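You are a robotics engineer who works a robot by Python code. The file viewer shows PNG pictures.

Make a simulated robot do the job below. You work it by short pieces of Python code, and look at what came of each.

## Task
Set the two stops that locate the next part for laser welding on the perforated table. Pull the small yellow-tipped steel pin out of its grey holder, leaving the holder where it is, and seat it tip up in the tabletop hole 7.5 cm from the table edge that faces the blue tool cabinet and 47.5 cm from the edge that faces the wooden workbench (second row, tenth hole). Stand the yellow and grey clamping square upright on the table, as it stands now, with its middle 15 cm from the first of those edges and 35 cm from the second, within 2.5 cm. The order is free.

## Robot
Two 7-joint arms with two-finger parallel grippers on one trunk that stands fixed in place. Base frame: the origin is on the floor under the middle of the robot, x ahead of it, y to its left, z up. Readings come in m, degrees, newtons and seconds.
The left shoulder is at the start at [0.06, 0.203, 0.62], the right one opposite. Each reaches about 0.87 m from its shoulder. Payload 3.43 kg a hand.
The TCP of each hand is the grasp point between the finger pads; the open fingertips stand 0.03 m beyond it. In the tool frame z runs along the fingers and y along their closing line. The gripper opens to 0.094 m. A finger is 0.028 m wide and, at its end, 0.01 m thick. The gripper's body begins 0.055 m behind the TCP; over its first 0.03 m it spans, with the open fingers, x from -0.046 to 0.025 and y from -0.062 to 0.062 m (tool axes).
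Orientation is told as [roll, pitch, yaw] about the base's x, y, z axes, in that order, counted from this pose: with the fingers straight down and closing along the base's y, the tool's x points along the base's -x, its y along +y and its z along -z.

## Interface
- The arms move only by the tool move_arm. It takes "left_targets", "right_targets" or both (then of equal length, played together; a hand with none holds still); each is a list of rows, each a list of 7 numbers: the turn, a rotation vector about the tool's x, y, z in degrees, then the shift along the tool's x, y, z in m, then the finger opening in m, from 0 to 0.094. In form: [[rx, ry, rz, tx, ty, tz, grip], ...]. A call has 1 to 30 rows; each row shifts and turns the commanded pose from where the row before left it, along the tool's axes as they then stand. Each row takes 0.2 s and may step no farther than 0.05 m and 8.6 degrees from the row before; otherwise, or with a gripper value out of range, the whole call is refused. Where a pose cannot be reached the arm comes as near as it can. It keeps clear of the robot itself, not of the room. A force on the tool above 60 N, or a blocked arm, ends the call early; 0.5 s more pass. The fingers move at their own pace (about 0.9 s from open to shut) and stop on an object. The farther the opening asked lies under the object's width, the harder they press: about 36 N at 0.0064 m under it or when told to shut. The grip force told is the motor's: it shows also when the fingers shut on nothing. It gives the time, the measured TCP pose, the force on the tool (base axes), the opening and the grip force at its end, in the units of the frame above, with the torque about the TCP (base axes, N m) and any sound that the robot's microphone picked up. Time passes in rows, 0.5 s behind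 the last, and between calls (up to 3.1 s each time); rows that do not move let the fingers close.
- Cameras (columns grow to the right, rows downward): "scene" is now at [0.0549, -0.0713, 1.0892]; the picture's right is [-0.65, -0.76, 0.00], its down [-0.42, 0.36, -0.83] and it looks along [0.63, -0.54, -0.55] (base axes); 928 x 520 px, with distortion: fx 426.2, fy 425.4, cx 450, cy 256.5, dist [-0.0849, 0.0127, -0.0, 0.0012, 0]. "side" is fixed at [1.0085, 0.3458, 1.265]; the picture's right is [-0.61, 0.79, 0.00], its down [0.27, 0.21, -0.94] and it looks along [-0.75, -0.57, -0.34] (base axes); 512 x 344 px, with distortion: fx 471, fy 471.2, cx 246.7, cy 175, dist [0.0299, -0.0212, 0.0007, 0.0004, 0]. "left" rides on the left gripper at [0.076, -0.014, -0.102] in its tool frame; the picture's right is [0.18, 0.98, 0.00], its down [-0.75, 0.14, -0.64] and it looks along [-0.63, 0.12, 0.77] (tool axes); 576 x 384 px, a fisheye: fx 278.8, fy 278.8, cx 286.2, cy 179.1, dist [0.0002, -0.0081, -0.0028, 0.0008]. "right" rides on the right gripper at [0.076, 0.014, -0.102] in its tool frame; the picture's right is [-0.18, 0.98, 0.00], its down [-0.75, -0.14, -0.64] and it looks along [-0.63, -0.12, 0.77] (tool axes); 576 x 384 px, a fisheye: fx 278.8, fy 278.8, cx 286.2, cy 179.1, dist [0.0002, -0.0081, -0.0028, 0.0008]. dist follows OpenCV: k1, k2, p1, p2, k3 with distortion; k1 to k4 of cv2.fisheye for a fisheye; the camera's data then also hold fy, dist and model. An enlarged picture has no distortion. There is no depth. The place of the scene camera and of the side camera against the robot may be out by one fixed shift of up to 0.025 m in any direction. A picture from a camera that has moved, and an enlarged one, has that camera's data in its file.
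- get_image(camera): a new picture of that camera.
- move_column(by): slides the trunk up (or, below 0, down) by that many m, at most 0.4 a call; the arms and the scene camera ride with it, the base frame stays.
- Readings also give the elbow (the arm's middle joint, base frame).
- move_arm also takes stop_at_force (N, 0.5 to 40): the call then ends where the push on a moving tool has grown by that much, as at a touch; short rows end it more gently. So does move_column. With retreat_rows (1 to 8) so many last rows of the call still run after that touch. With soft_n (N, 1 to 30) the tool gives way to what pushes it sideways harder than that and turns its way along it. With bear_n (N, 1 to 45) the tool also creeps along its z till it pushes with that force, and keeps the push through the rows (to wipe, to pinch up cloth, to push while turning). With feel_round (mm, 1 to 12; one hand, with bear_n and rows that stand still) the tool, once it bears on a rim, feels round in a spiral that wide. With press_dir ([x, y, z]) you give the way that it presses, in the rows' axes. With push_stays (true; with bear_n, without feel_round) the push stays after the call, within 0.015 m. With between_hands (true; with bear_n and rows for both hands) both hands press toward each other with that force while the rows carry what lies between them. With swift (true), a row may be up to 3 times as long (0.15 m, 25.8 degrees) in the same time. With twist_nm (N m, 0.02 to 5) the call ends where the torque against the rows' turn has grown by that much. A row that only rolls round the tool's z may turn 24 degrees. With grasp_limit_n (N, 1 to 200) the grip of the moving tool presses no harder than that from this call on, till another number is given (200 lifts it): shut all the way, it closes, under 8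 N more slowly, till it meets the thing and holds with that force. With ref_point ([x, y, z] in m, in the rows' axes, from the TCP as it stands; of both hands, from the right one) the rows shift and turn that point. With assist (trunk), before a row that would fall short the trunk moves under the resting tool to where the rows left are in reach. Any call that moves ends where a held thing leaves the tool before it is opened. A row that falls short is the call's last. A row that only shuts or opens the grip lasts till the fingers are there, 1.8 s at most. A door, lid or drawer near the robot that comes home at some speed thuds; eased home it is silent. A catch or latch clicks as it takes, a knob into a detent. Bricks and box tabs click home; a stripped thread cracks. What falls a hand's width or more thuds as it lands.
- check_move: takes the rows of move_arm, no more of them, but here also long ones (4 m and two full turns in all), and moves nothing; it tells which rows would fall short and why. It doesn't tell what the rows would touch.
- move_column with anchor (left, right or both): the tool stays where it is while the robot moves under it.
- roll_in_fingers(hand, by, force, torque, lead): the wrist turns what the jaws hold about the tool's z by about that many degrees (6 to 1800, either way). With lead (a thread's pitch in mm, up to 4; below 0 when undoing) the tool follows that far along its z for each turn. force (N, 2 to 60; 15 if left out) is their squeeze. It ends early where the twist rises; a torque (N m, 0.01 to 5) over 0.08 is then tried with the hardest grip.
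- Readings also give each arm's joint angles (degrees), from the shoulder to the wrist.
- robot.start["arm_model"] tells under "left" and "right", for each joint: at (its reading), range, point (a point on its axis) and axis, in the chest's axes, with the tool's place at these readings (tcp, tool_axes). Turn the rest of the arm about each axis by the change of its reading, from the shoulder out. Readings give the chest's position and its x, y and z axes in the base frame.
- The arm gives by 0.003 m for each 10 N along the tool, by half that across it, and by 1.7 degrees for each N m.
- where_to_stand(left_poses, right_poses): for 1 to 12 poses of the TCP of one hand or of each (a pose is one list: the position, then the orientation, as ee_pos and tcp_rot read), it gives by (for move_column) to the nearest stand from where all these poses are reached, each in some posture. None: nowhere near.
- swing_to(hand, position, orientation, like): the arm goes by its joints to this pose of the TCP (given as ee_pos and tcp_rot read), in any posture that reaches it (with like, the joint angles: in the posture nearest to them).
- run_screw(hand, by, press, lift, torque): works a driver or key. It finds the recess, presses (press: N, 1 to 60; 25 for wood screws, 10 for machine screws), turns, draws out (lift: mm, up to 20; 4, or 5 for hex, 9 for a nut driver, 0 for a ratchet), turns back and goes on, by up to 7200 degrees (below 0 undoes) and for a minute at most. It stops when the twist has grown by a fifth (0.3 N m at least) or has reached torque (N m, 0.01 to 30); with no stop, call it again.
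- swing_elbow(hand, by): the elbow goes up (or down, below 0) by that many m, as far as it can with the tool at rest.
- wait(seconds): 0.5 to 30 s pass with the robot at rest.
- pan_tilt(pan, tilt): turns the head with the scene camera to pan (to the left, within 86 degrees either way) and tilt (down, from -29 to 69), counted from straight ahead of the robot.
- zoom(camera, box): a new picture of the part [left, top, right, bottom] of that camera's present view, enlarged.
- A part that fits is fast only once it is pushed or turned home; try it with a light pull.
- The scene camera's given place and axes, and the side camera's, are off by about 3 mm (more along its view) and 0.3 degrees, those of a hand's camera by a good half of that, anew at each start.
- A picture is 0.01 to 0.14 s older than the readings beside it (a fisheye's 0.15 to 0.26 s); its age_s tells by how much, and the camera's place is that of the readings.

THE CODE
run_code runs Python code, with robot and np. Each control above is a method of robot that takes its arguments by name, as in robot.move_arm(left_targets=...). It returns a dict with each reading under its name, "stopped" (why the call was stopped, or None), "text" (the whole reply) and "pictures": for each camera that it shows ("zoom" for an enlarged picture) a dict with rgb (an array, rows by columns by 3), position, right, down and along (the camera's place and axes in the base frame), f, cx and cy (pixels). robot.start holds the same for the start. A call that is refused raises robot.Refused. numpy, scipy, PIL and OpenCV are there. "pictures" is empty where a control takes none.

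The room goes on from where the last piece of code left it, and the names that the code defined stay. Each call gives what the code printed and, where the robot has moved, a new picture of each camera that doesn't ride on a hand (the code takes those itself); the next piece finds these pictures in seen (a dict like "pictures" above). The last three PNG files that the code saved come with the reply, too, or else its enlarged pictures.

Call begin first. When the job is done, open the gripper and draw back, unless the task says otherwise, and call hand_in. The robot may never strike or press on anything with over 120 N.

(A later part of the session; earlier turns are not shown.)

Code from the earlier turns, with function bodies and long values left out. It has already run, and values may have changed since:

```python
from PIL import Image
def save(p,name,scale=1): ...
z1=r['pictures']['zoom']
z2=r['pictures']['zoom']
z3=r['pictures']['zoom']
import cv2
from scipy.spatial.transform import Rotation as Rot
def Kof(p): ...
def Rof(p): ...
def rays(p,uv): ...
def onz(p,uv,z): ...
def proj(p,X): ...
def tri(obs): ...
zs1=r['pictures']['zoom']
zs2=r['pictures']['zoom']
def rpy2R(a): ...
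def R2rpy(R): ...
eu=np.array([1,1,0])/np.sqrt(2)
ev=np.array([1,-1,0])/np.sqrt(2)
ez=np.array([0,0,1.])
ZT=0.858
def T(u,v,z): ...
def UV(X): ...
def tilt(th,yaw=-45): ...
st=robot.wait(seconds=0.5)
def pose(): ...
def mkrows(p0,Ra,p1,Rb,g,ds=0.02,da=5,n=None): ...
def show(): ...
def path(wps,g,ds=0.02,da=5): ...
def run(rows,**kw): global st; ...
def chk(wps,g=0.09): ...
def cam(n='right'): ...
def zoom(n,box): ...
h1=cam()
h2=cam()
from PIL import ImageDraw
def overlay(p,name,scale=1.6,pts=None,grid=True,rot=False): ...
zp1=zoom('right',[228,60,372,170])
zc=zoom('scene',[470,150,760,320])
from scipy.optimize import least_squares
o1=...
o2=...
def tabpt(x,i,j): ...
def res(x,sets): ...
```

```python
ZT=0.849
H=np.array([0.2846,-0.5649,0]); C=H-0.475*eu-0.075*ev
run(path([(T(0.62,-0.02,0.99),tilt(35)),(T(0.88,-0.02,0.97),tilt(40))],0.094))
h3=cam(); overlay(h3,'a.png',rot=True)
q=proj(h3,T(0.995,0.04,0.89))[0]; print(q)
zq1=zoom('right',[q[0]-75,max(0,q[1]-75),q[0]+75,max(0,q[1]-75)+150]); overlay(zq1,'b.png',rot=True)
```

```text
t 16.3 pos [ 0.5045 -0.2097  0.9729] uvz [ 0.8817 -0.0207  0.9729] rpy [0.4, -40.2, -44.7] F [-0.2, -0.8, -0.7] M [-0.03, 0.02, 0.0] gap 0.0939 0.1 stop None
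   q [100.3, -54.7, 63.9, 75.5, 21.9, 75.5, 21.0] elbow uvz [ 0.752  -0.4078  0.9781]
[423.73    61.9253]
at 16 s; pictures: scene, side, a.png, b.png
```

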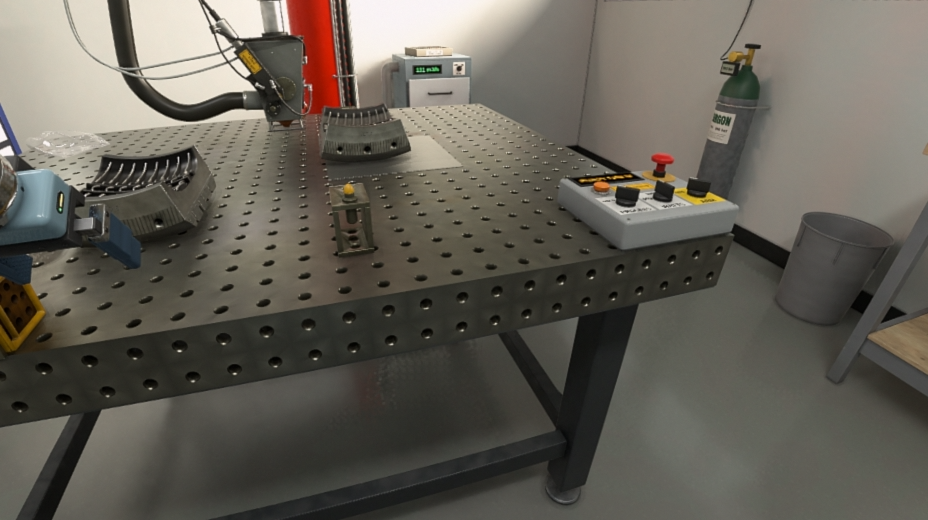

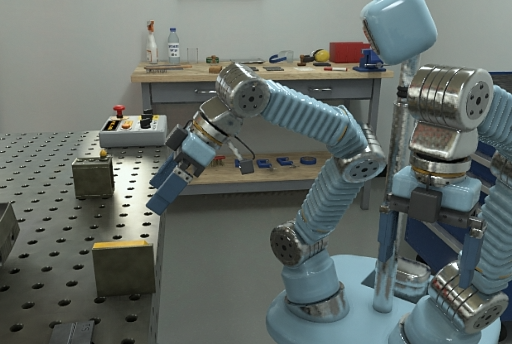

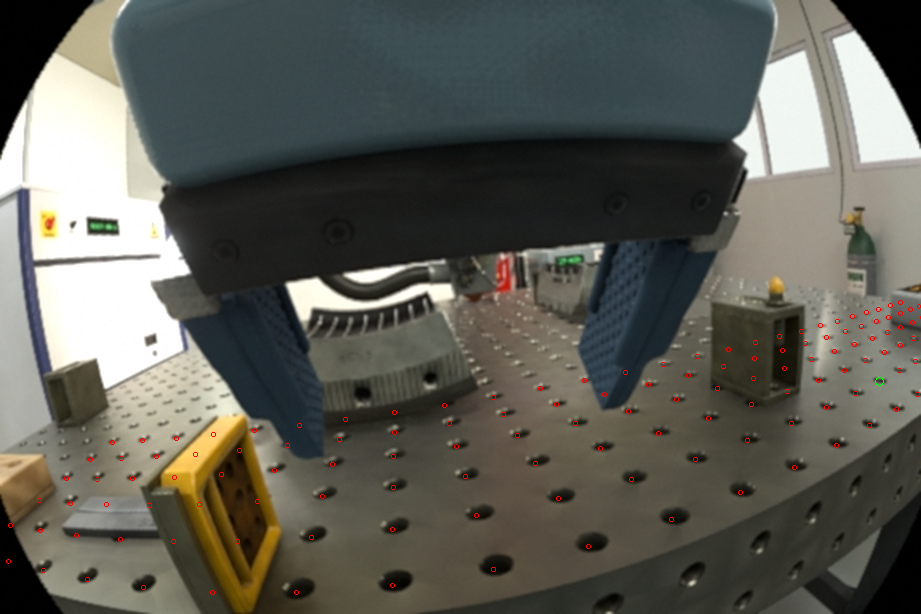

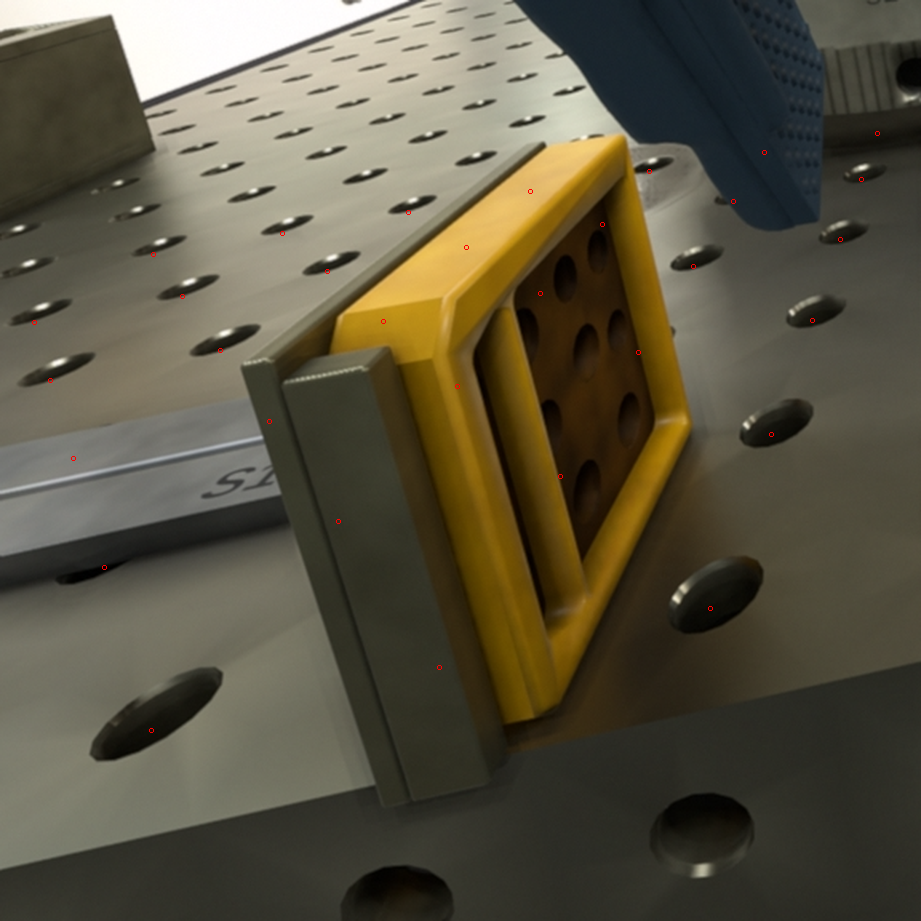

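```python
from scipy import ndimage as ndi
def rect(p,u0,u1,v0,v1,z=None,res=0.0002):
    z=ZT if z is None else z
    us=np.arange(u0,u1+1e-9,res); vs=np.arange(v0,v1+1e-9,res)
    U,V=np.meshgrid(us,vs)
    X=C+U[...,None]*eu+V[...,None]*ev+z*ez
    c=(X.reshape(-1,3)-p['position'])@Rof(p).T
    if 'dist' in p: q=proj(p,X.reshape(-1,3))
    else: q=c[:,:2]/c[:,2:]*p['f']+[p['cx'],p['cy']]
    q=q.reshape(*U.shape,2).astype(np.float32)
    return cv2.remap(p['rgb'],q[...,0],q[...,1],cv2.INTER_CUBIC)
im=rect(zq1,0.89,1.12,0.0,0.15); Image.fromarray(im[::-1,::-1]).save('a.png')
im=rect(zp1,0.50,0.70,0.09,0.25); Image.fromarray(im[::-1,::-1]).save('b.png')
```

```text
at 16 s; pictures: a.png, b.png
```

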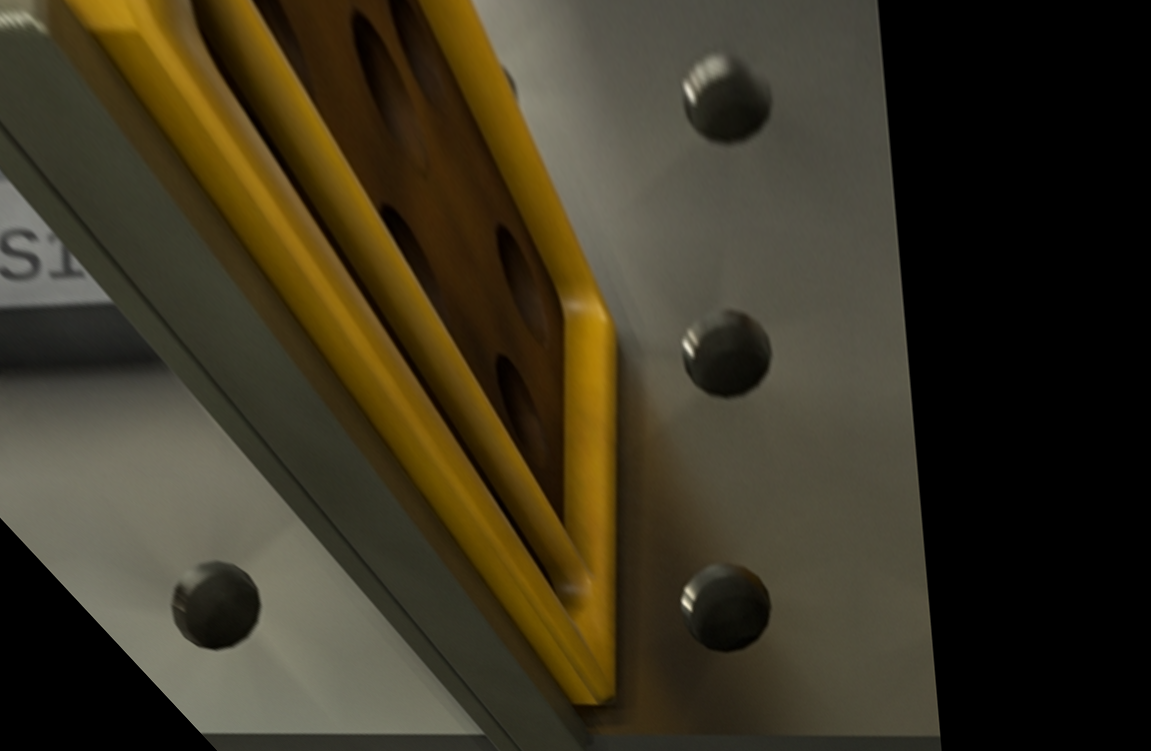

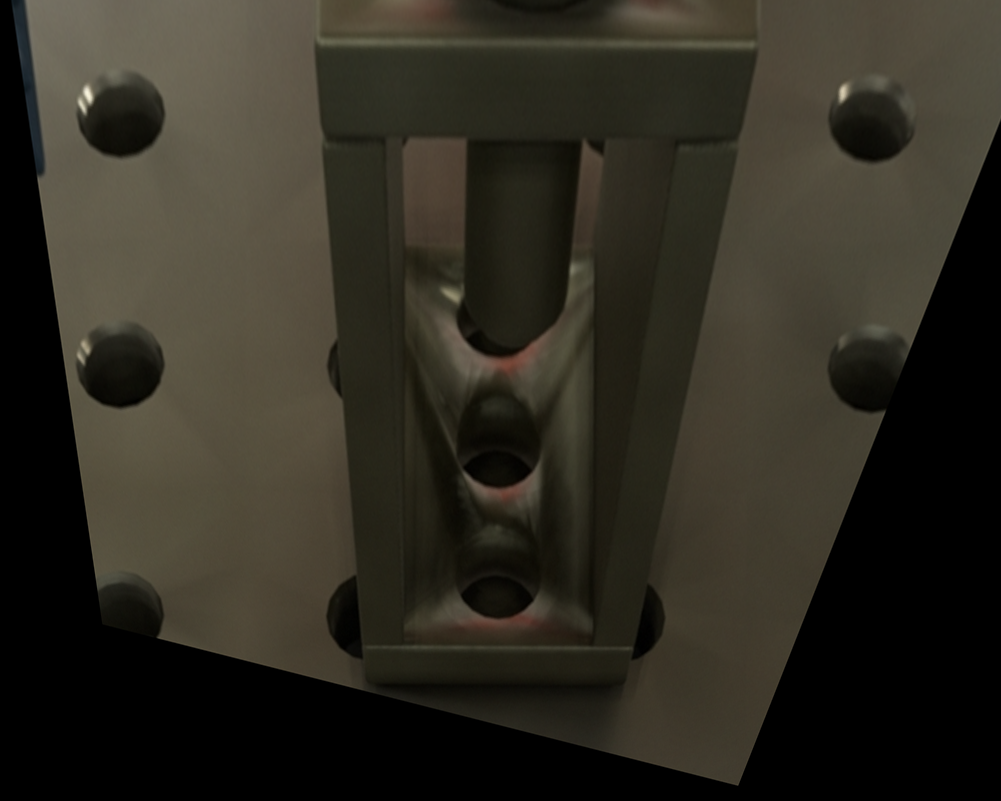

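```python
from scipy.signal import fftconvolve
def findhole(p,u,v,search=0.005,res=0.0002):
    w=0.0087+search+0.002
    im=rect(p,u-w,u+w,v-w,v+w,res=res).astype(float).mean(2)
    im=np.log(im+8)
    s=max(1.0,0.5*np.linalg.norm(T(u,v,ZT)-p['position'])/p['f']/res)
    gy=ndi.gaussian_filter(im,s,order=(1,0)); gx=ndi.gaussian_filter(im,s,order=(0,1))
    m=np.hypot(gx,gy); k=1/(m+0.01/s*1.5)
    c2=(gx*gx-gy*gy)*k/(m+1e-9); s2=2*gx*gy*k/(m+1e-9)
    n=int(0.0087/res)+4; Y,X=np.mgrid[-n:n+1,-n:n+1]; r=np.hypot(X,Y); a=np.arctan2(Y,X)
    ring=np.exp(-0.5*((r-0.0086/res)/0.9)**2); ring/=ring.sum()
    sc=fftconvolve(c2,ring*np.cos(2*a),'valid')+fftconvolve(s2,ring*np.sin(2*a),'valid')
    iy,ix=np.unravel_index(sc.argmax(),sc.shape)
    return u-w+(ix+n)*res, v-w+(iy+n)*res, sc.max()
def refine(pics,search=0.005,maxd=0.36,thr=0.5,verbose=True,jmax=7,rotw=1.0):
    # pics: pictures taken from one and the same camera pose
    if isinstance(pics,dict): pics=[pics]
    obs=[]
    for p in pics:
        hh,ww=p['rgb'].shape[:2]
        for i in range(2,26):
            for j in range(jmax):
                u,v=0.025+0.05*i,0.025+0.05*j; X=T(u,v,ZT)
                d=X-p['position']
                if d@p['along']<0.03 or np.linalg.norm(d)>maxd: continue
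                q=proj(p,[X+.009*eu,X-.009*eu,X+.009*ev,X-.009*ev])
                if q.min()<0 or q[:,0].max()>ww or q[:,1].max()>hh: continue
                a,b,s=findhole(p,u,v,search)
                if s>thr:
                    dd=T(a,b,ZT)-p['position']; obs.append((X,dd/np.linalg.norm(dd),s,(i,j)))
    Xs=np.array([o[0] for o in obs]); Ds=np.array([o[1] for o in obs]); o0=np.array(pics[0]['position'])
    def rs(x):
        d=Xs-(o0+x[:3]); d/=np.linalg.norm(d,axis=1)[:,None]
        return np.r_[((d-Rot.from_rotvec(x[3:]).apply(Ds))/0.0007).ravel(),x[:3]/0.01,rotw*x[3:]/0.01]
    f=least_squares(rs,np.zeros(6),loss='soft_l1',x_scale=1e-3)
    e=np.linalg.norm(f.fun[:-6].reshape(-1,3),axis=1)*0.7
    if verbose: print('holes',len(obs),'shift uvz mm',1e3*np.array([f.x[:3]@eu,f.x[:3]@ev,f.x[2]]),'rot uvz deg',np.degrees([f.x[3:]@eu,f.x[3:]@ev,f.x[5]]),'err mrad med/max',np.median(e).round(2),e.max().round(2))
    out=[]
    for p in pics: out.append(corr(p,f.x))
    return out,f.x
def corr(p,x):
    q=dict(p); q['position']=p['position']+x[:3]; Rr=Rot.from_rotvec(x[3:])
    for k in('right','down','along'): q[k]=Rr.apply(p[k])
    return q
(h1c,),x1=refine(h1)
(h2c,zp1c),x2=refine([h2,zp1])
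(h3c,zq1c),x3=refine([h3,zq1])
shift=np.r_[T(0.475,0.075,0.849)-np.array([0.283,-0.568,0.858]),0,0,0]
(z1c,z2c),xs=refine([corr(z1,shift),corr(z2,shift)],maxd=0.8)
(zs1c,zs2c,z3c),xd=refine([corr(zs1,shift),corr(zs2,shift),corr(z3,shift)],maxd=1.4,thr=0.35)
def U16(x,y,S=576,s=1.6,rot=True):
    q=(np.array([x,y])+.5)/s-.5
    return (S-1-q) if rot else q
def tr(obs):
    X,e=tri(obs); return UV(X),np.round(np.array(e)*1e3,2)
print('back plate top near',tr([(zq1c,U16(243,362)),(z2c,[314,181]),(zs2c,[722/2,548/2])]))
print('back plate top far',tr([(zq1c,U16(531,143)),(z2c,[471,102]),(zs2c,[332/2,573/2])]))
print('yellow top far',tr([(zq1c,U16(624,135)),(z2c,[533,107]),(zs2c,[348/2,531/2])]))
print('yellow top near',tr([(zq1c,U16(446,299)),(z2c,[409,172]),(zs2c,[666/2,513/2])]))
print('yellow bot far',tr([(zq1c,U16(692,424)),(z2c,[594,319])]))
print('back plate bot near',tr([(zq1c,U16(384,805)),(z2c,[403,421])]))
print('pin tip',tr([(zp1c,U16(462,744,rot=False)),(z1c,[469,115]),(zs1c,[314/2,402/2])]))
```

```text
holes 27 shift uvz mm [ 2.5587 -1.4804 -0.2493] rot uvz deg [-0.4223 -0.285  -0.1277] err mrad med/max 1.12 3.53
holes 30 shift uvz mm [-0.1142 -2.5686 -0.5217] rot uvz deg [-0.3543 -0.2415  0.1527] err mrad med/max 1.1 4.83
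holes 27 shift uvz mm [ 2.0073 -0.4075 -2.6807] rot uvz deg [-0.1488 -0.3427  0.1659] err mrad med/max 1.88 5.59
holes 43 shift uvz mm [ 3.3816 -2.7105 -1.4146] rot uvz deg [-0.1193 -0.0189 -0.2468] err mrad med/max 0.09 0.4
holes 135 shift uvz mm [ 4.6819 -1.8159 -1.7158] rot uvz deg [ 0.038  -0.0578 -0.0419] err mrad med/max 0.22 3.28
back plate top near (array([ 1.0174, -0.0055,  0.9285]), array([0.71, 0.44, 0.96]))
back plate top far (array([1.0178, 0.0796, 0.9282]), array([0.42, 0.16, 0.58]))
yellow top far (array([0.9967, 0.0795, 0.9271]), array([0.43, 0.48, 0.12]))
yellow top near (array([0.997 , 0.0081, 0.9273]), array([0.4 , 0.64, 0.4 ]))
yellow bot far (array([0.9965, 0.0796, 0.8501]), array([0.15, 0.15]))
back plate bot near (array([ 1.0179, -0.0047,  0.8495]), array([0.04, 0.04]))
pin tip (array([0.6003, 0.1235, 0.9543]), array([0.91, 0.54, 0.39]))
at 16 s; pictures: none, as the robot has not moved
```

```python
R40=tilt(40)
G=T(1.006,0.037,0.906)
pre=G-0.075*R40[:,2]
chk([(T(0.9,-0.02,0.985),R40),(T(1.006,-0.02,0.985),R40),(pre,R40),(G,R40),(G+0.05*ez,R40),(T(0.9,0.03,0.956),R40),(T(0.35,0.03,0.956),R40),(T(0.35,0.15,0.956),R40),(T(0.35,0.15,0.906),R40)])
run(path([(T(0.9,-0.02,0.985),R40),(T(1.006,-0.02,0.985),R40),(pre,R40)],0.065))
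robot.pan_tilt(pan=-25,tilt=30)
h4=cam(); overlay(h4,'a.png',rot=True,grid=False,pts=[T(u,v,0.928) for u in(0.9967,1.0178) for v in (-0.005,0.08)]+[pose()[0]+pose()[1][:,2]*s for s in (0,0.03,0.075)])
```

```text
every row is in reach
t 18.6 pos [ 0.5985 -0.1291  0.9625] uvz [ 1.0051 -0.0112  0.9625] rpy [-0.2, -40.2, -45.1] F [-0.7, 0.2, -0.1] M [0.0, -0.01, -0.04] gap 0.0651 0.0 stop None
   q [121.3, -59.8, 76.3, 43.3, 28.3, 88.9, 34.3] elbow uvz [ 0.8103 -0.3187  0.9414]
at 20 s; pictures: scene, side, a.png
```

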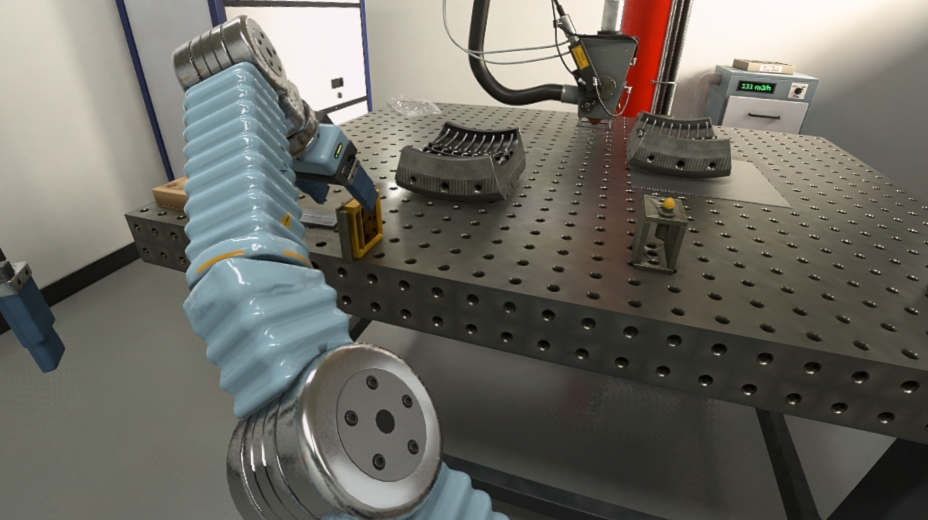

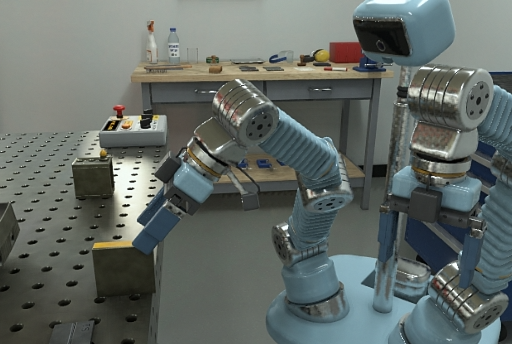

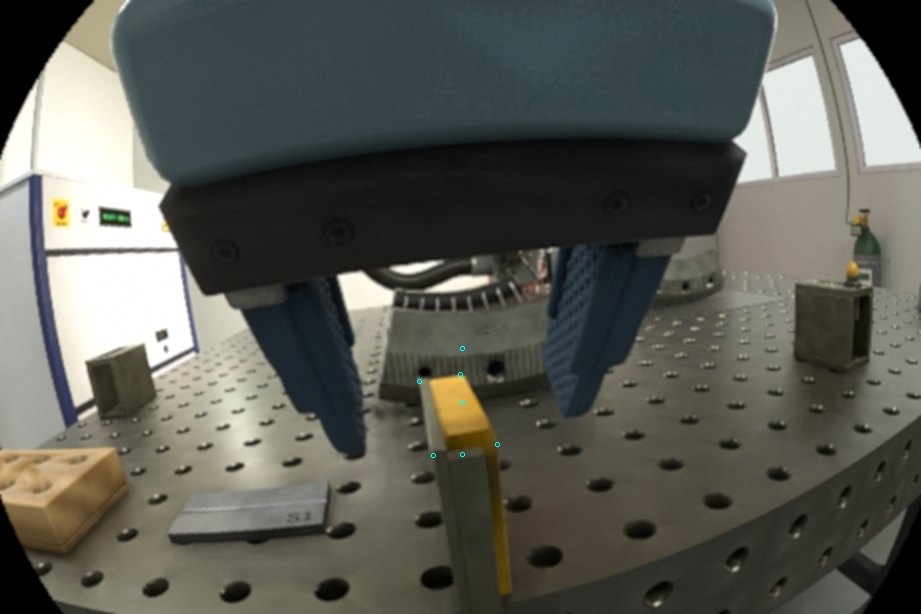

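```python
run(path([(G+0.001*eu,R40)],0.065,ds=0.008),stop_at_force=6)
if not st['stopped']:
    run([[0,0,0,0,0,0,0.032]])
    run([[0,0,0,0,0,0,0.0]]*3)
h5=cam(); overlay(h5,'a.png',rot=True,grid=False)
save(zoom('side',[70,180,250,310]),'b.png',1.8)
```

```text
t 23.4 pos [ 0.6356 -0.1623  0.9055] uvz [1.0079 0.0385 0.9055] rpy [-0.3, -40.1, -45.2] F [0.6, -0.3, -0.3] M [0.02, 0.03, -0.02] gap 0.0651 0.0 stop None
   q [123.3, -62.7, 78.4, 52.9, 30.2, 78.1, 31.8] elbow uvz [ 0.8254 -0.3155  0.9214]
t 24.2 pos [ 0.6352 -0.1621  0.905 ] uvz [1.0077 0.0381 0.905 ] rpy [-0.3, -40.1, -45.1] F [-1.2, 0.0, 0.5] M [0.03, -0.02, 0.0] gap 0.0321 0.4 stop None
   q [123.1, -62.8, 78.4, 53.1, 30.1, 78.0, 31.8] elbow uvz [ 0.8254 -0.3155  0.9214]
t 25.2 pos [ 0.6355 -0.1622  0.9054] uvz [1.0079 0.0384 0.9054] rpy [0.0, -40.0, -45.3] F [-1.3, 0.8, 0.7] M [-0.06, 0.1, -0.01] gap 0.0266 35.9 stop None
   q [123.3, -62.6, 78.5, 52.9, 30.3, 78.2, 31.8] elbow uvz [ 0.8257 -0.3146  0.9242]
at 25 s; pictures: scene, side, a.png, b.png
```

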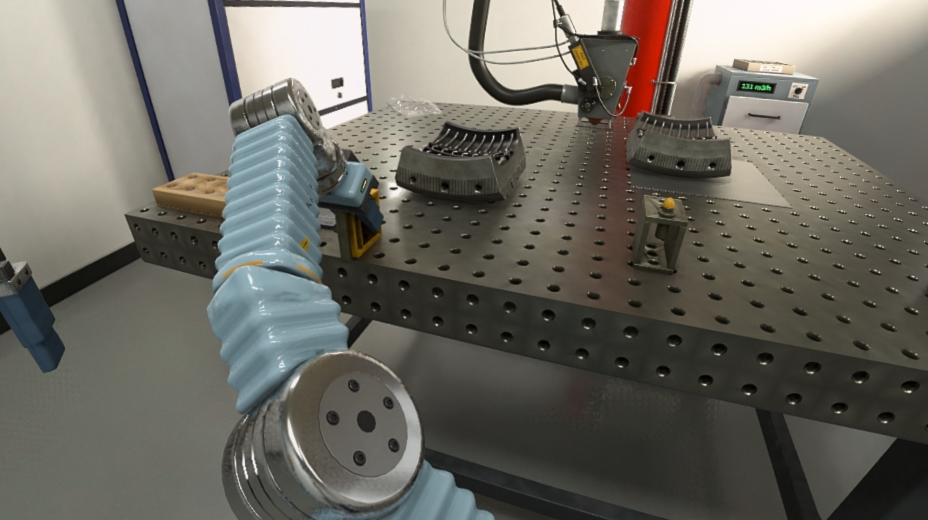

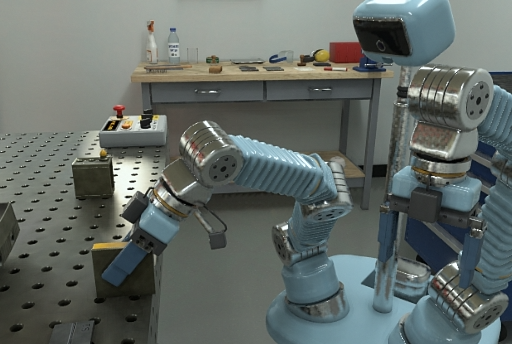

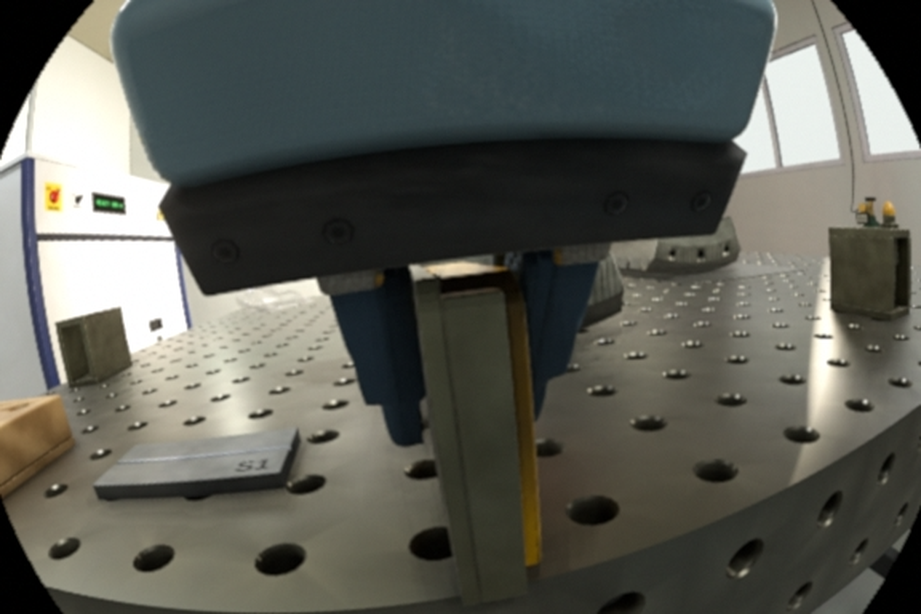

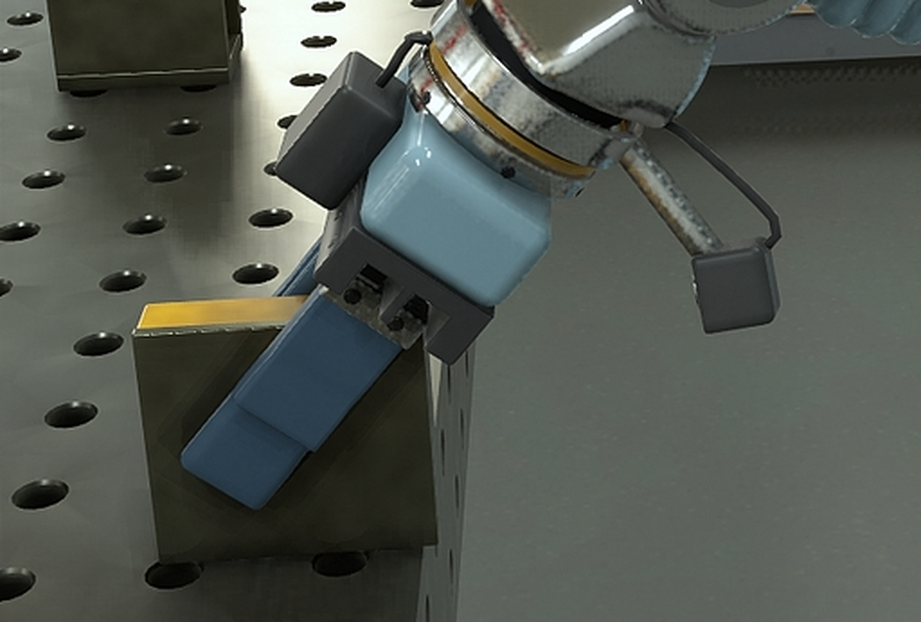

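```python
zz=zoom('right',[200,60,380,240]); overlay(zz,'a.png',rot=True,grid=False)
Gs,Rs=pose()
run(path([(Gs+0.012*ez,R40)],0.0,ds=0.003)+[[0]*7]*3,stop_at_force=25)
zz=zoom('right',[180,0,420,240]); overlay(zz,'b.png',rot=True,grid=False)
save(zoom('side',[70,180,250,310]),'c.png',1.8)
```

```text
t 27.0 pos [ 0.6361 -0.1628  0.9171] uvz [1.0079 0.0392 0.9171] rpy [0.0, -39.9, -44.8] F [0.6, -0.3, -7.8] M [0.0, 0.02, 0.0] gap 0.0266 36.2 stop None
   q [124.4, -61.6, 78.6, 49.7, 30.1, 80.2, 31.7] elbow uvz [ 0.8204 -0.3075  0.9286]
at 27 s; pictures: scene, side, a.png, b.png, c.png
```

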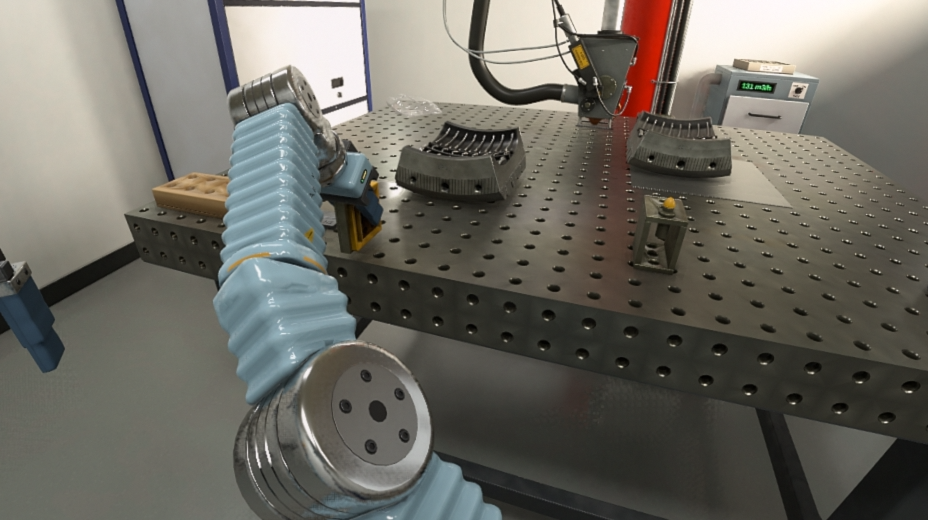

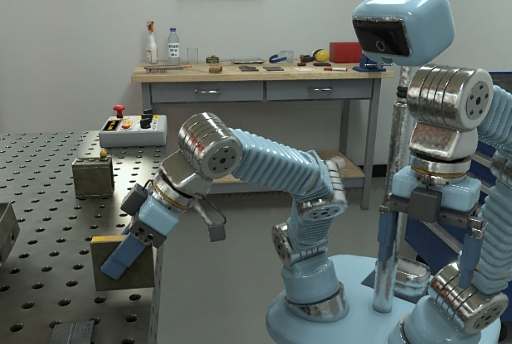

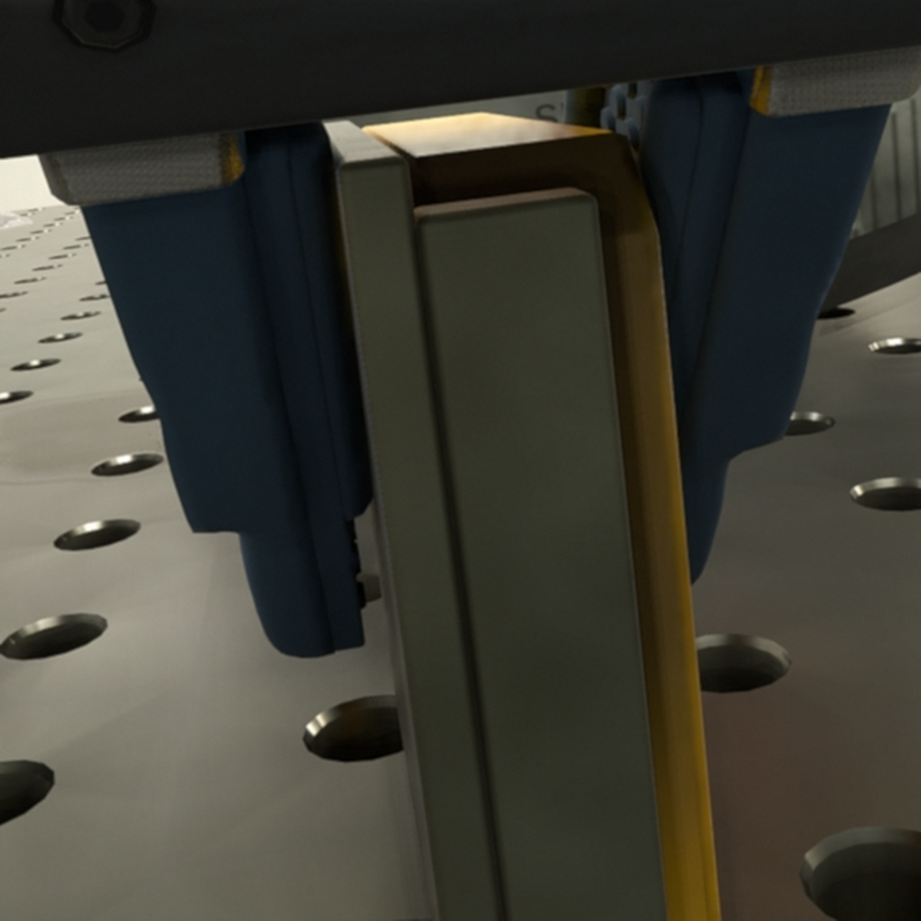

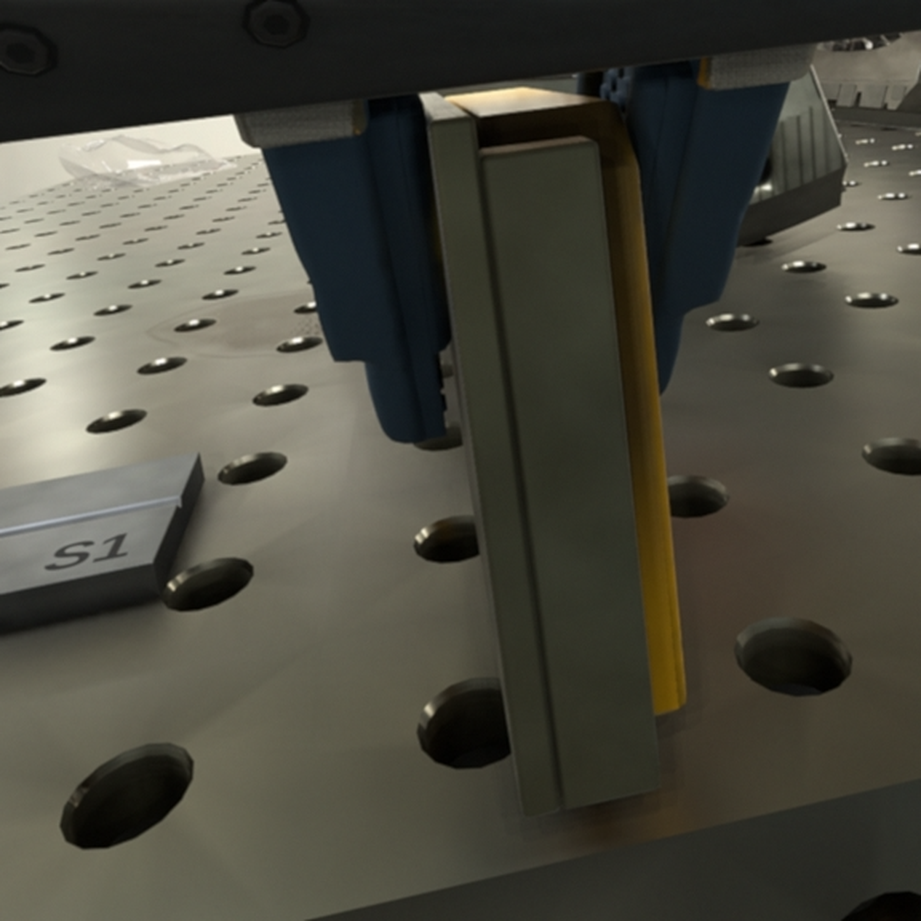

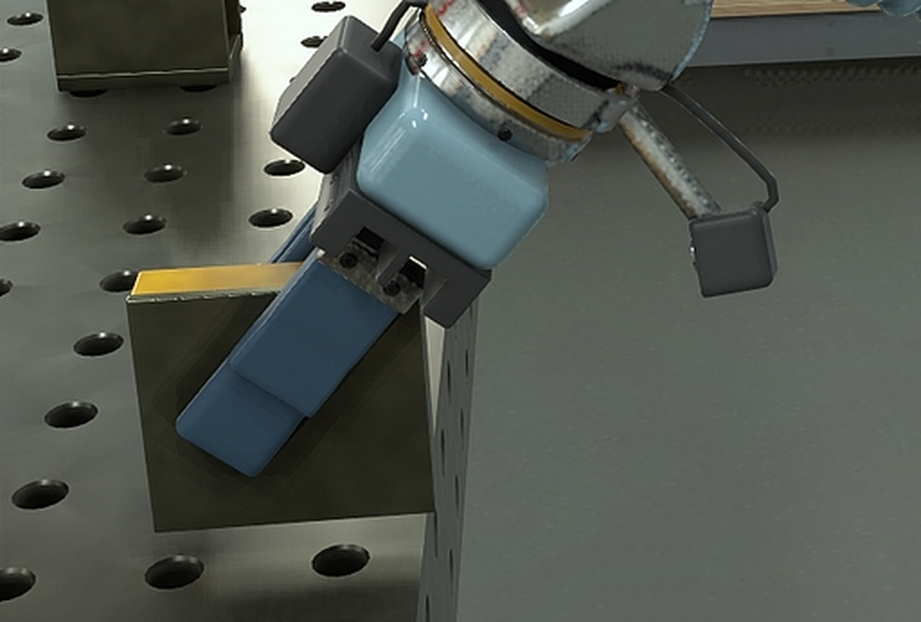

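```python
robot.pan_tilt(pan=-55,tilt=30)
run(path([(T(1.0,0.039,0.94),R40),(T(0.72,0.035,0.94),R40)],0.0,ds=0.012))
h=cam(); overlay(h,'a.png',rot=True,grid=False)
```

```text
t 34.2 pos [ 0.4289 -0.3637  0.9392] uvz [0.7193 0.0348 0.9392] rpy [0.1, -39.9, -44.9] F [0.4, 0.2, -7.6] M [-0.02, 0.0, -0.04] gap 0.0266 36.0 stop None
   q [93.6, -46.8, 49.1, 95.9, 20.0, 60.7, 1.9] elbow uvz [ 0.6949 -0.4031  1.0068]
at 34 s; pictures: scene, side, a.png
```

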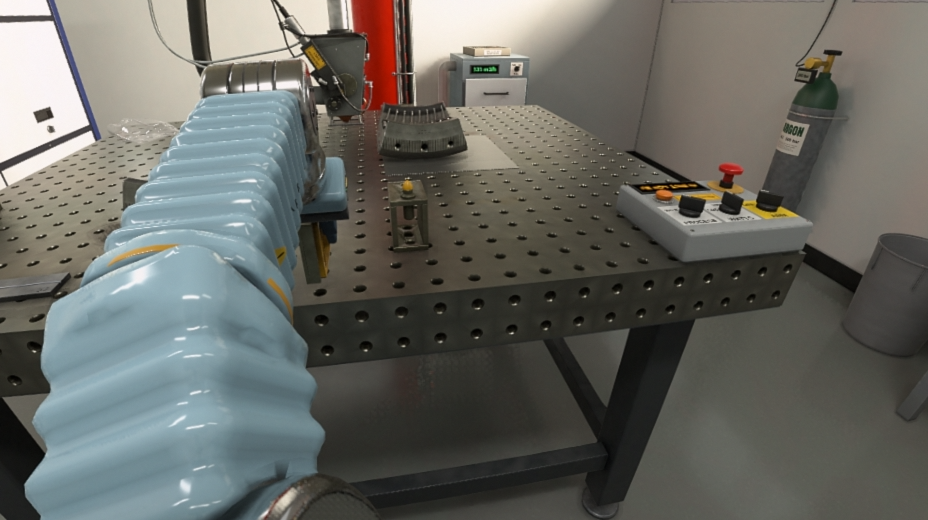

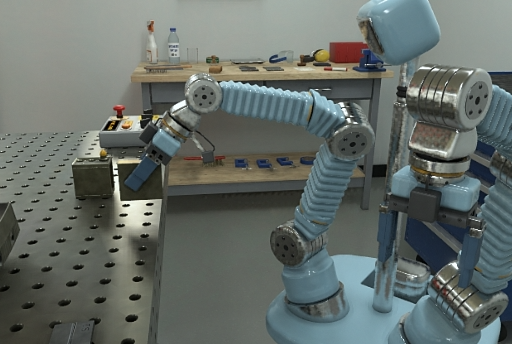

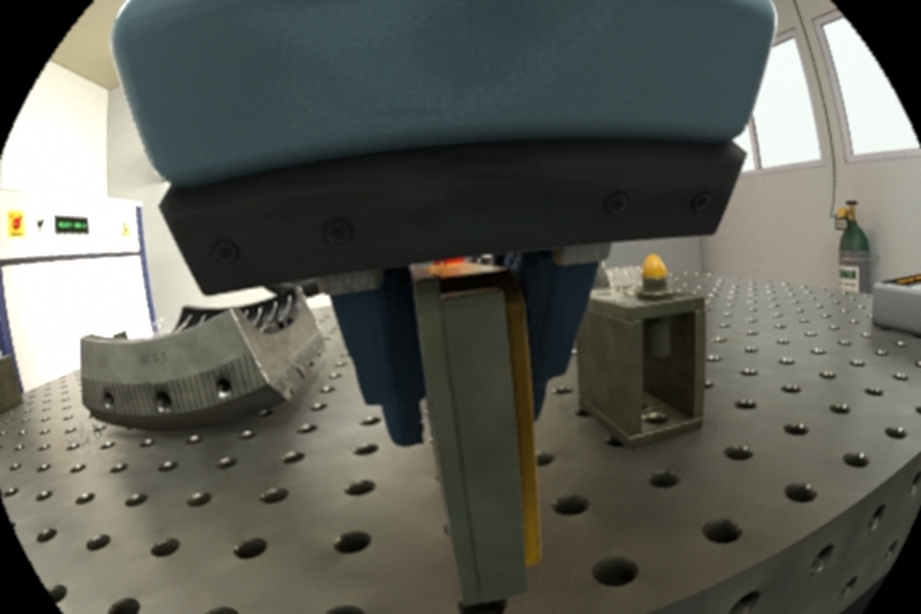

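```python
run(path([(T(0.42,0.035,0.94),R40),(T(0.351,0.09,0.94),R40),(T(0.351,0.151,0.92),R40)],0.0,ds=0.012))
h=cam(); overlay(h,'a.png',rot=True,pts=[T(0.35,0.15,ZT),T(0.35,0.1075,ZT)])
zz=zoom('right',[150,0,420,200]); overlay(zz,'b.png',rot=True,pts=[T(0.35,0.15,ZT),T(0.35,0.1075,ZT)])
```

```text
t 43.8 pos [ 0.2501 -0.706   0.9201] uvz [0.3508 0.1504 0.9201] rpy [0.0, -39.7, -45.3] F [0.7, 0.0, -7.4] M [-0.01, -0.01, -0.02] gap 0.0266 36.1 stop None
   q [74.5, -7.3, 4.5, 73.5, 13.1, 59.4, -31.0] elbow uvz [ 0.4941 -0.2592  1.0166]
at 44 s; pictures: scene, side, a.png, b.png
```

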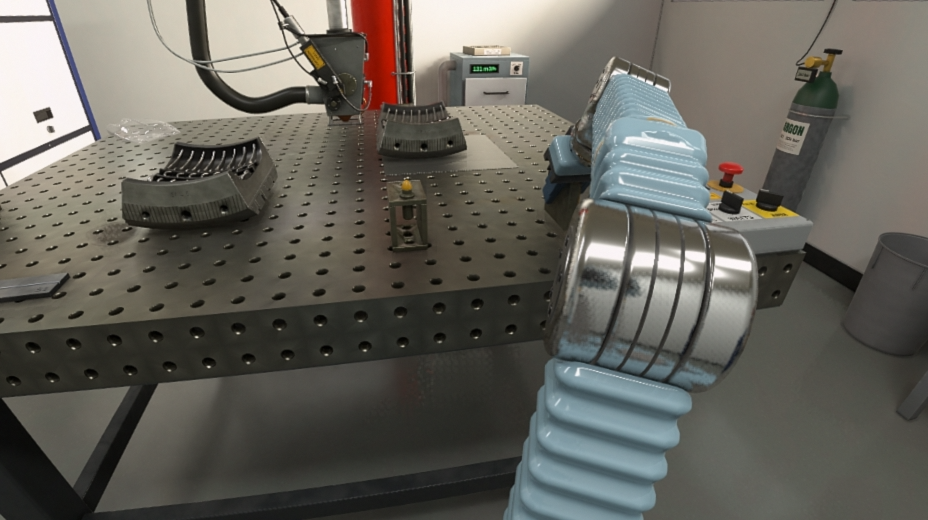

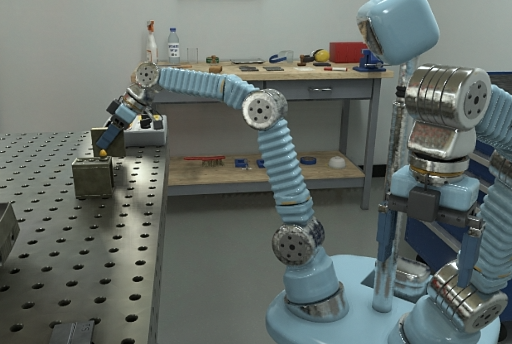

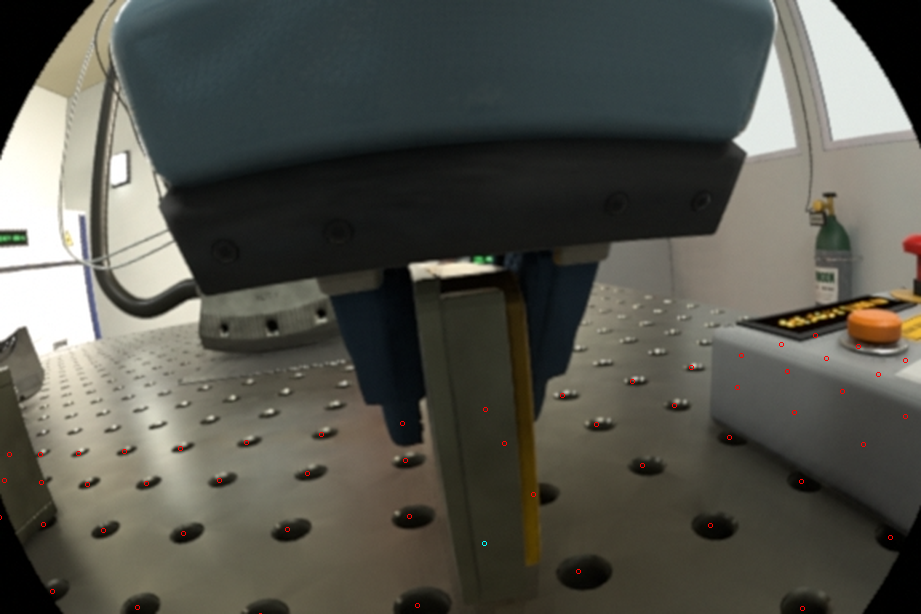

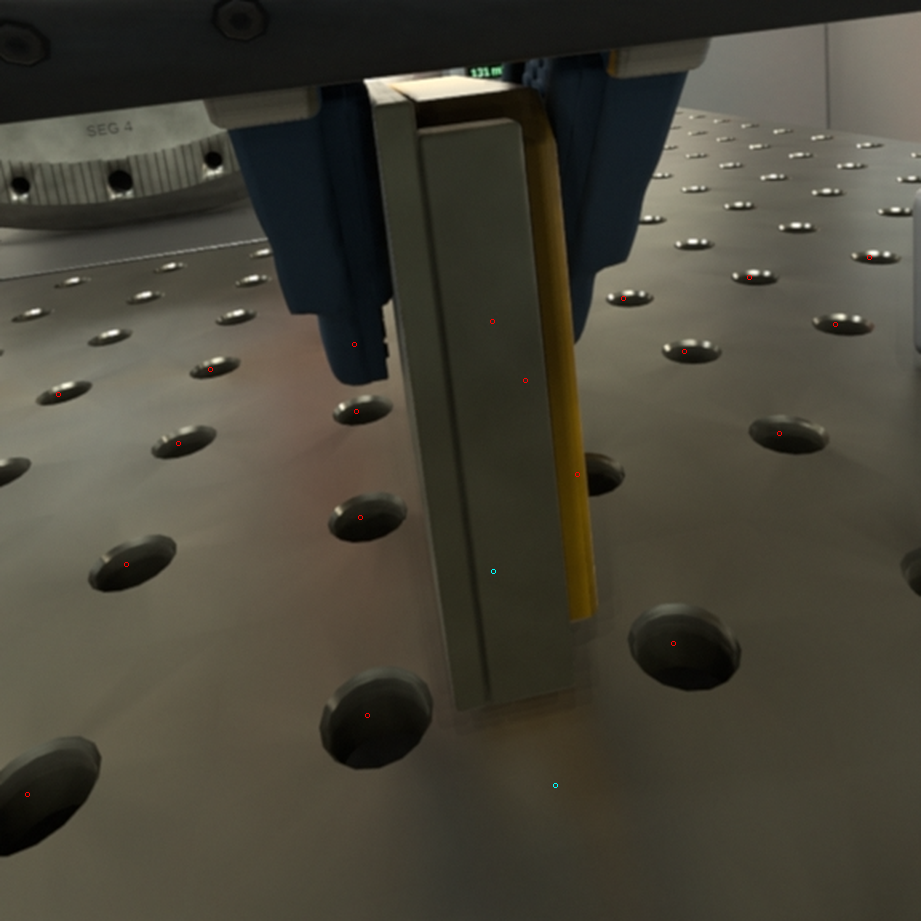

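```python
run(path([(T(0.3505,0.151,0.909),R40)],0.0,ds=0.003),stop_at_force=6)
if not st['stopped']:
    run(path([(T(0.3505,0.151,0.899),R40)],0.0,ds=0.0006),stop_at_force=7)
st=robot.wait(seconds=0.6); show()
```

```text
t 44.9 pos [ 0.2488 -0.7071  0.9084] uvz [0.3491 0.1502 0.9084] rpy [-0.1, -40.2, -44.6] F [0.3, -0.7, -7.1] M [0.01, -0.01, -0.01] gap 0.0266 35.7 stop None
   q [74.3, -7.7, 3.7, 76.1, 14.4, 57.2, -32.9] elbow uvz [ 0.4959 -0.2629  1.0159]
time: 48.1
left_ee_pos: [0.4258, 0.2012, 0.9526]
left_tcp_rot: [0.1, 0.1, 0.0]
left_wrist_force: [0.0, -0.3, -0.7]
left_moment: [0.01, -0.03, 0.01]
left_finger_gap: 0.0938
left_grip_force: 0.0
left_joint angles: [-25.1, 10.4, -1.6, 66.3, -19.3, 110.6, 17.8]
left_elbow: [0.1496, 0.2774, 1.0158]
right_ee_pos: [0.251, -0.7055, 0.9055]
right_tcp_rot: [-0.1, -40.0, -45.1]
right_wrist_force: [0.6, 0.6, -6.2]
right_moment: [-0.05, 0.0, -0.02]
right_finger_gap: 0.0266
right_grip_force: 36.0
right_joint angles: [74.2, -8.1, 3.9, 77.2, 13.8, 56.4, -32.1]
right_elbow: [0.0558, -0.3122, 1.0176]
right joints allow a turn about the tool's z of: [210.0, -140.0]
trunk travel left (down, up): [-0.245, 0.005]
chest position: [0.0015, -0.0013, 0.6888]
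chest axes: [[1.0, 0.0, -0.0015], [0.0, 1.0, 0.0014], [0.0015, -0.0014, 1.0]]
head pan, tilt: [-55.0, 30.0]
stopped in row 13 (right hand): the force on the tool changed by as much as was asked; the commanded pose now lies on the row's line, as far along as the tool got
t 48.1 pos [ 0.251  -0.7055  0.9055] uvz [0.3518 0.1507 0.9055] rpy [-0.1, -40.0, -45.1] F [0.6, 0.6, -6.2] M [-0.05, 0.0, -0.02] gap 0.0266 36.0 stop stopped in row 13 (right hand): the force on the tool changed by as much as was asked; the commanded pose now lies on the row's line, as far along as the tool got
   q [74.2, -8.1, 3.9, 77.2, 13.8, 56.4, -32.1] elbow uvz [ 0.4919 -0.2655  1.0176]
t 48.7 pos [ 0.2492 -0.7056  0.9065] uvz [0.3505 0.1495 0.9065] rpy [-0.1, -40.0, -45.1] F [0.1, 0.4, -6.8] M [0.03, 0.02, -0.03] gap 0.0266 35.8 stop None
   q [74.2, -7.9, 3.8, 77.0, 13.9, 56.5, -32.2] elbow uvz [ 0.4919 -0.2655  1.0176]
at 49 s; pictures: scene, side
```

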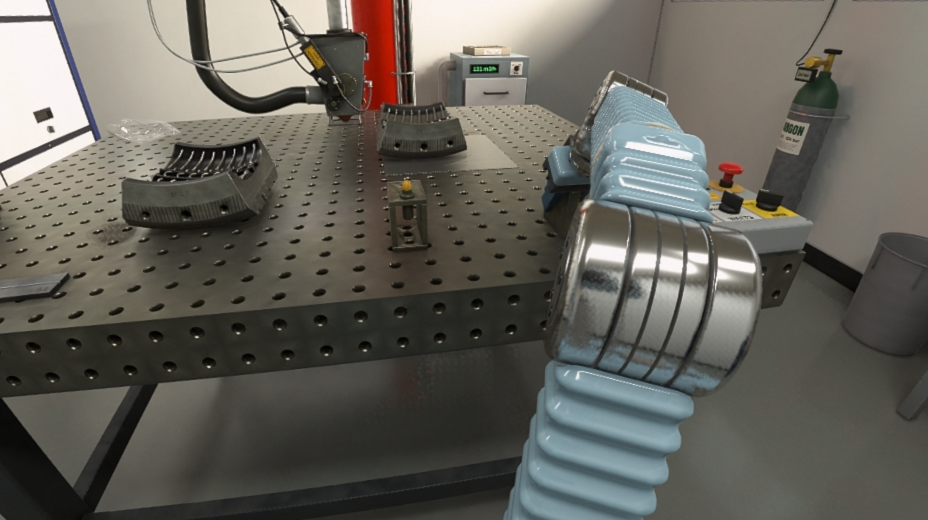

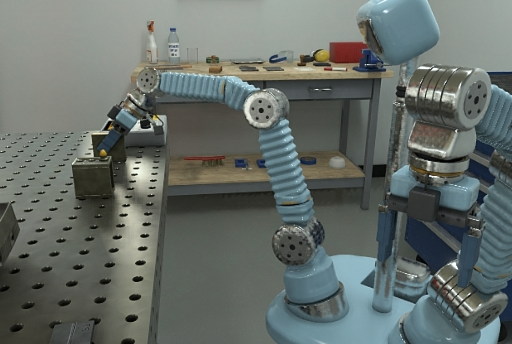

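```python
def rel(d,g,n=1,R=None):
    R=pose()[1] if R is None else R
    d=d[0]*eu+d[1]*ev+d[2]*ez
    return [[0,0,0,*map(float,R.T@d/n),g] for _ in range(n)]
def still(g,n=3): return [[0,0,0,0,0,0,g] for _ in range(n)]
for k in range(4):
    run(rel([0,0,-0.0007],0.0)+still(0.0))
    if st['right_wrist_force'][2]>-1.5: break
zz=zoom('right',[150,0,420,200]); overlay(zz,'b.png',rot=True,pts=[T(0.35,0.15,ZT),T(0.35,0.1075,ZT)])
```

```text
t 49.5 pos [ 0.2491 -0.7056  0.9065] uvz [0.3504 0.1494 0.9065] rpy [-0.1, -40.0, -45.1] F [-0.5, -0.1, -7.3] M [0.02, 0.0, -0.03] gap 0.0266 36.0 stop None
   q [74.2, -7.9, 3.8, 77.0, 13.9, 56.5, -32.1] elbow uvz [ 0.4919 -0.2655  1.0176]
t 50.4 pos [ 0.2491 -0.7052  0.9066] uvz [0.3507 0.1491 0.9066] rpy [-0.1, -40.0, -45.1] F [-0.2, -1.8, -4.0] M [0.07, 0.06, 0.02] gap 0.0266 35.6 stop None
   q [74.1, -8.0, 3.8, 77.2, 13.9, 56.4, -32.2] elbow uvz [ 0.4919 -0.2655  1.0176]
t 51.3 pos [ 0.2489 -0.7044  0.9056] uvz [0.3511 0.1484 0.9056] rpy [-0.1, -40.0, -45.1] F [1.9, -0.3, -2.0] M [-0.06, -0.05, 0.0] gap 0.0266 36.3 stop None
   q [74.2, -8.0, 3.7, 77.2, 14.0, 56.4, -32.3] elbow uvz [ 0.4919 -0.2655  1.0176]
t 52.2 pos [ 0.2486 -0.704   0.9056] uvz [0.3512 0.1479 0.9056] rpy [-0.1, -40.2, -45.0] F [-1.5, 0.4, 3.3] M [0.42, 0.33, 0.02] gap 0.0267 35.3 stop None
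   q [74.1, -8.1, 3.7, 77.4, 14.1, 56.3, -32.4] elbow uvz [ 0.4981 -0.2625  1.0188]
at 52 s; pictures: scene, side, b.png
```

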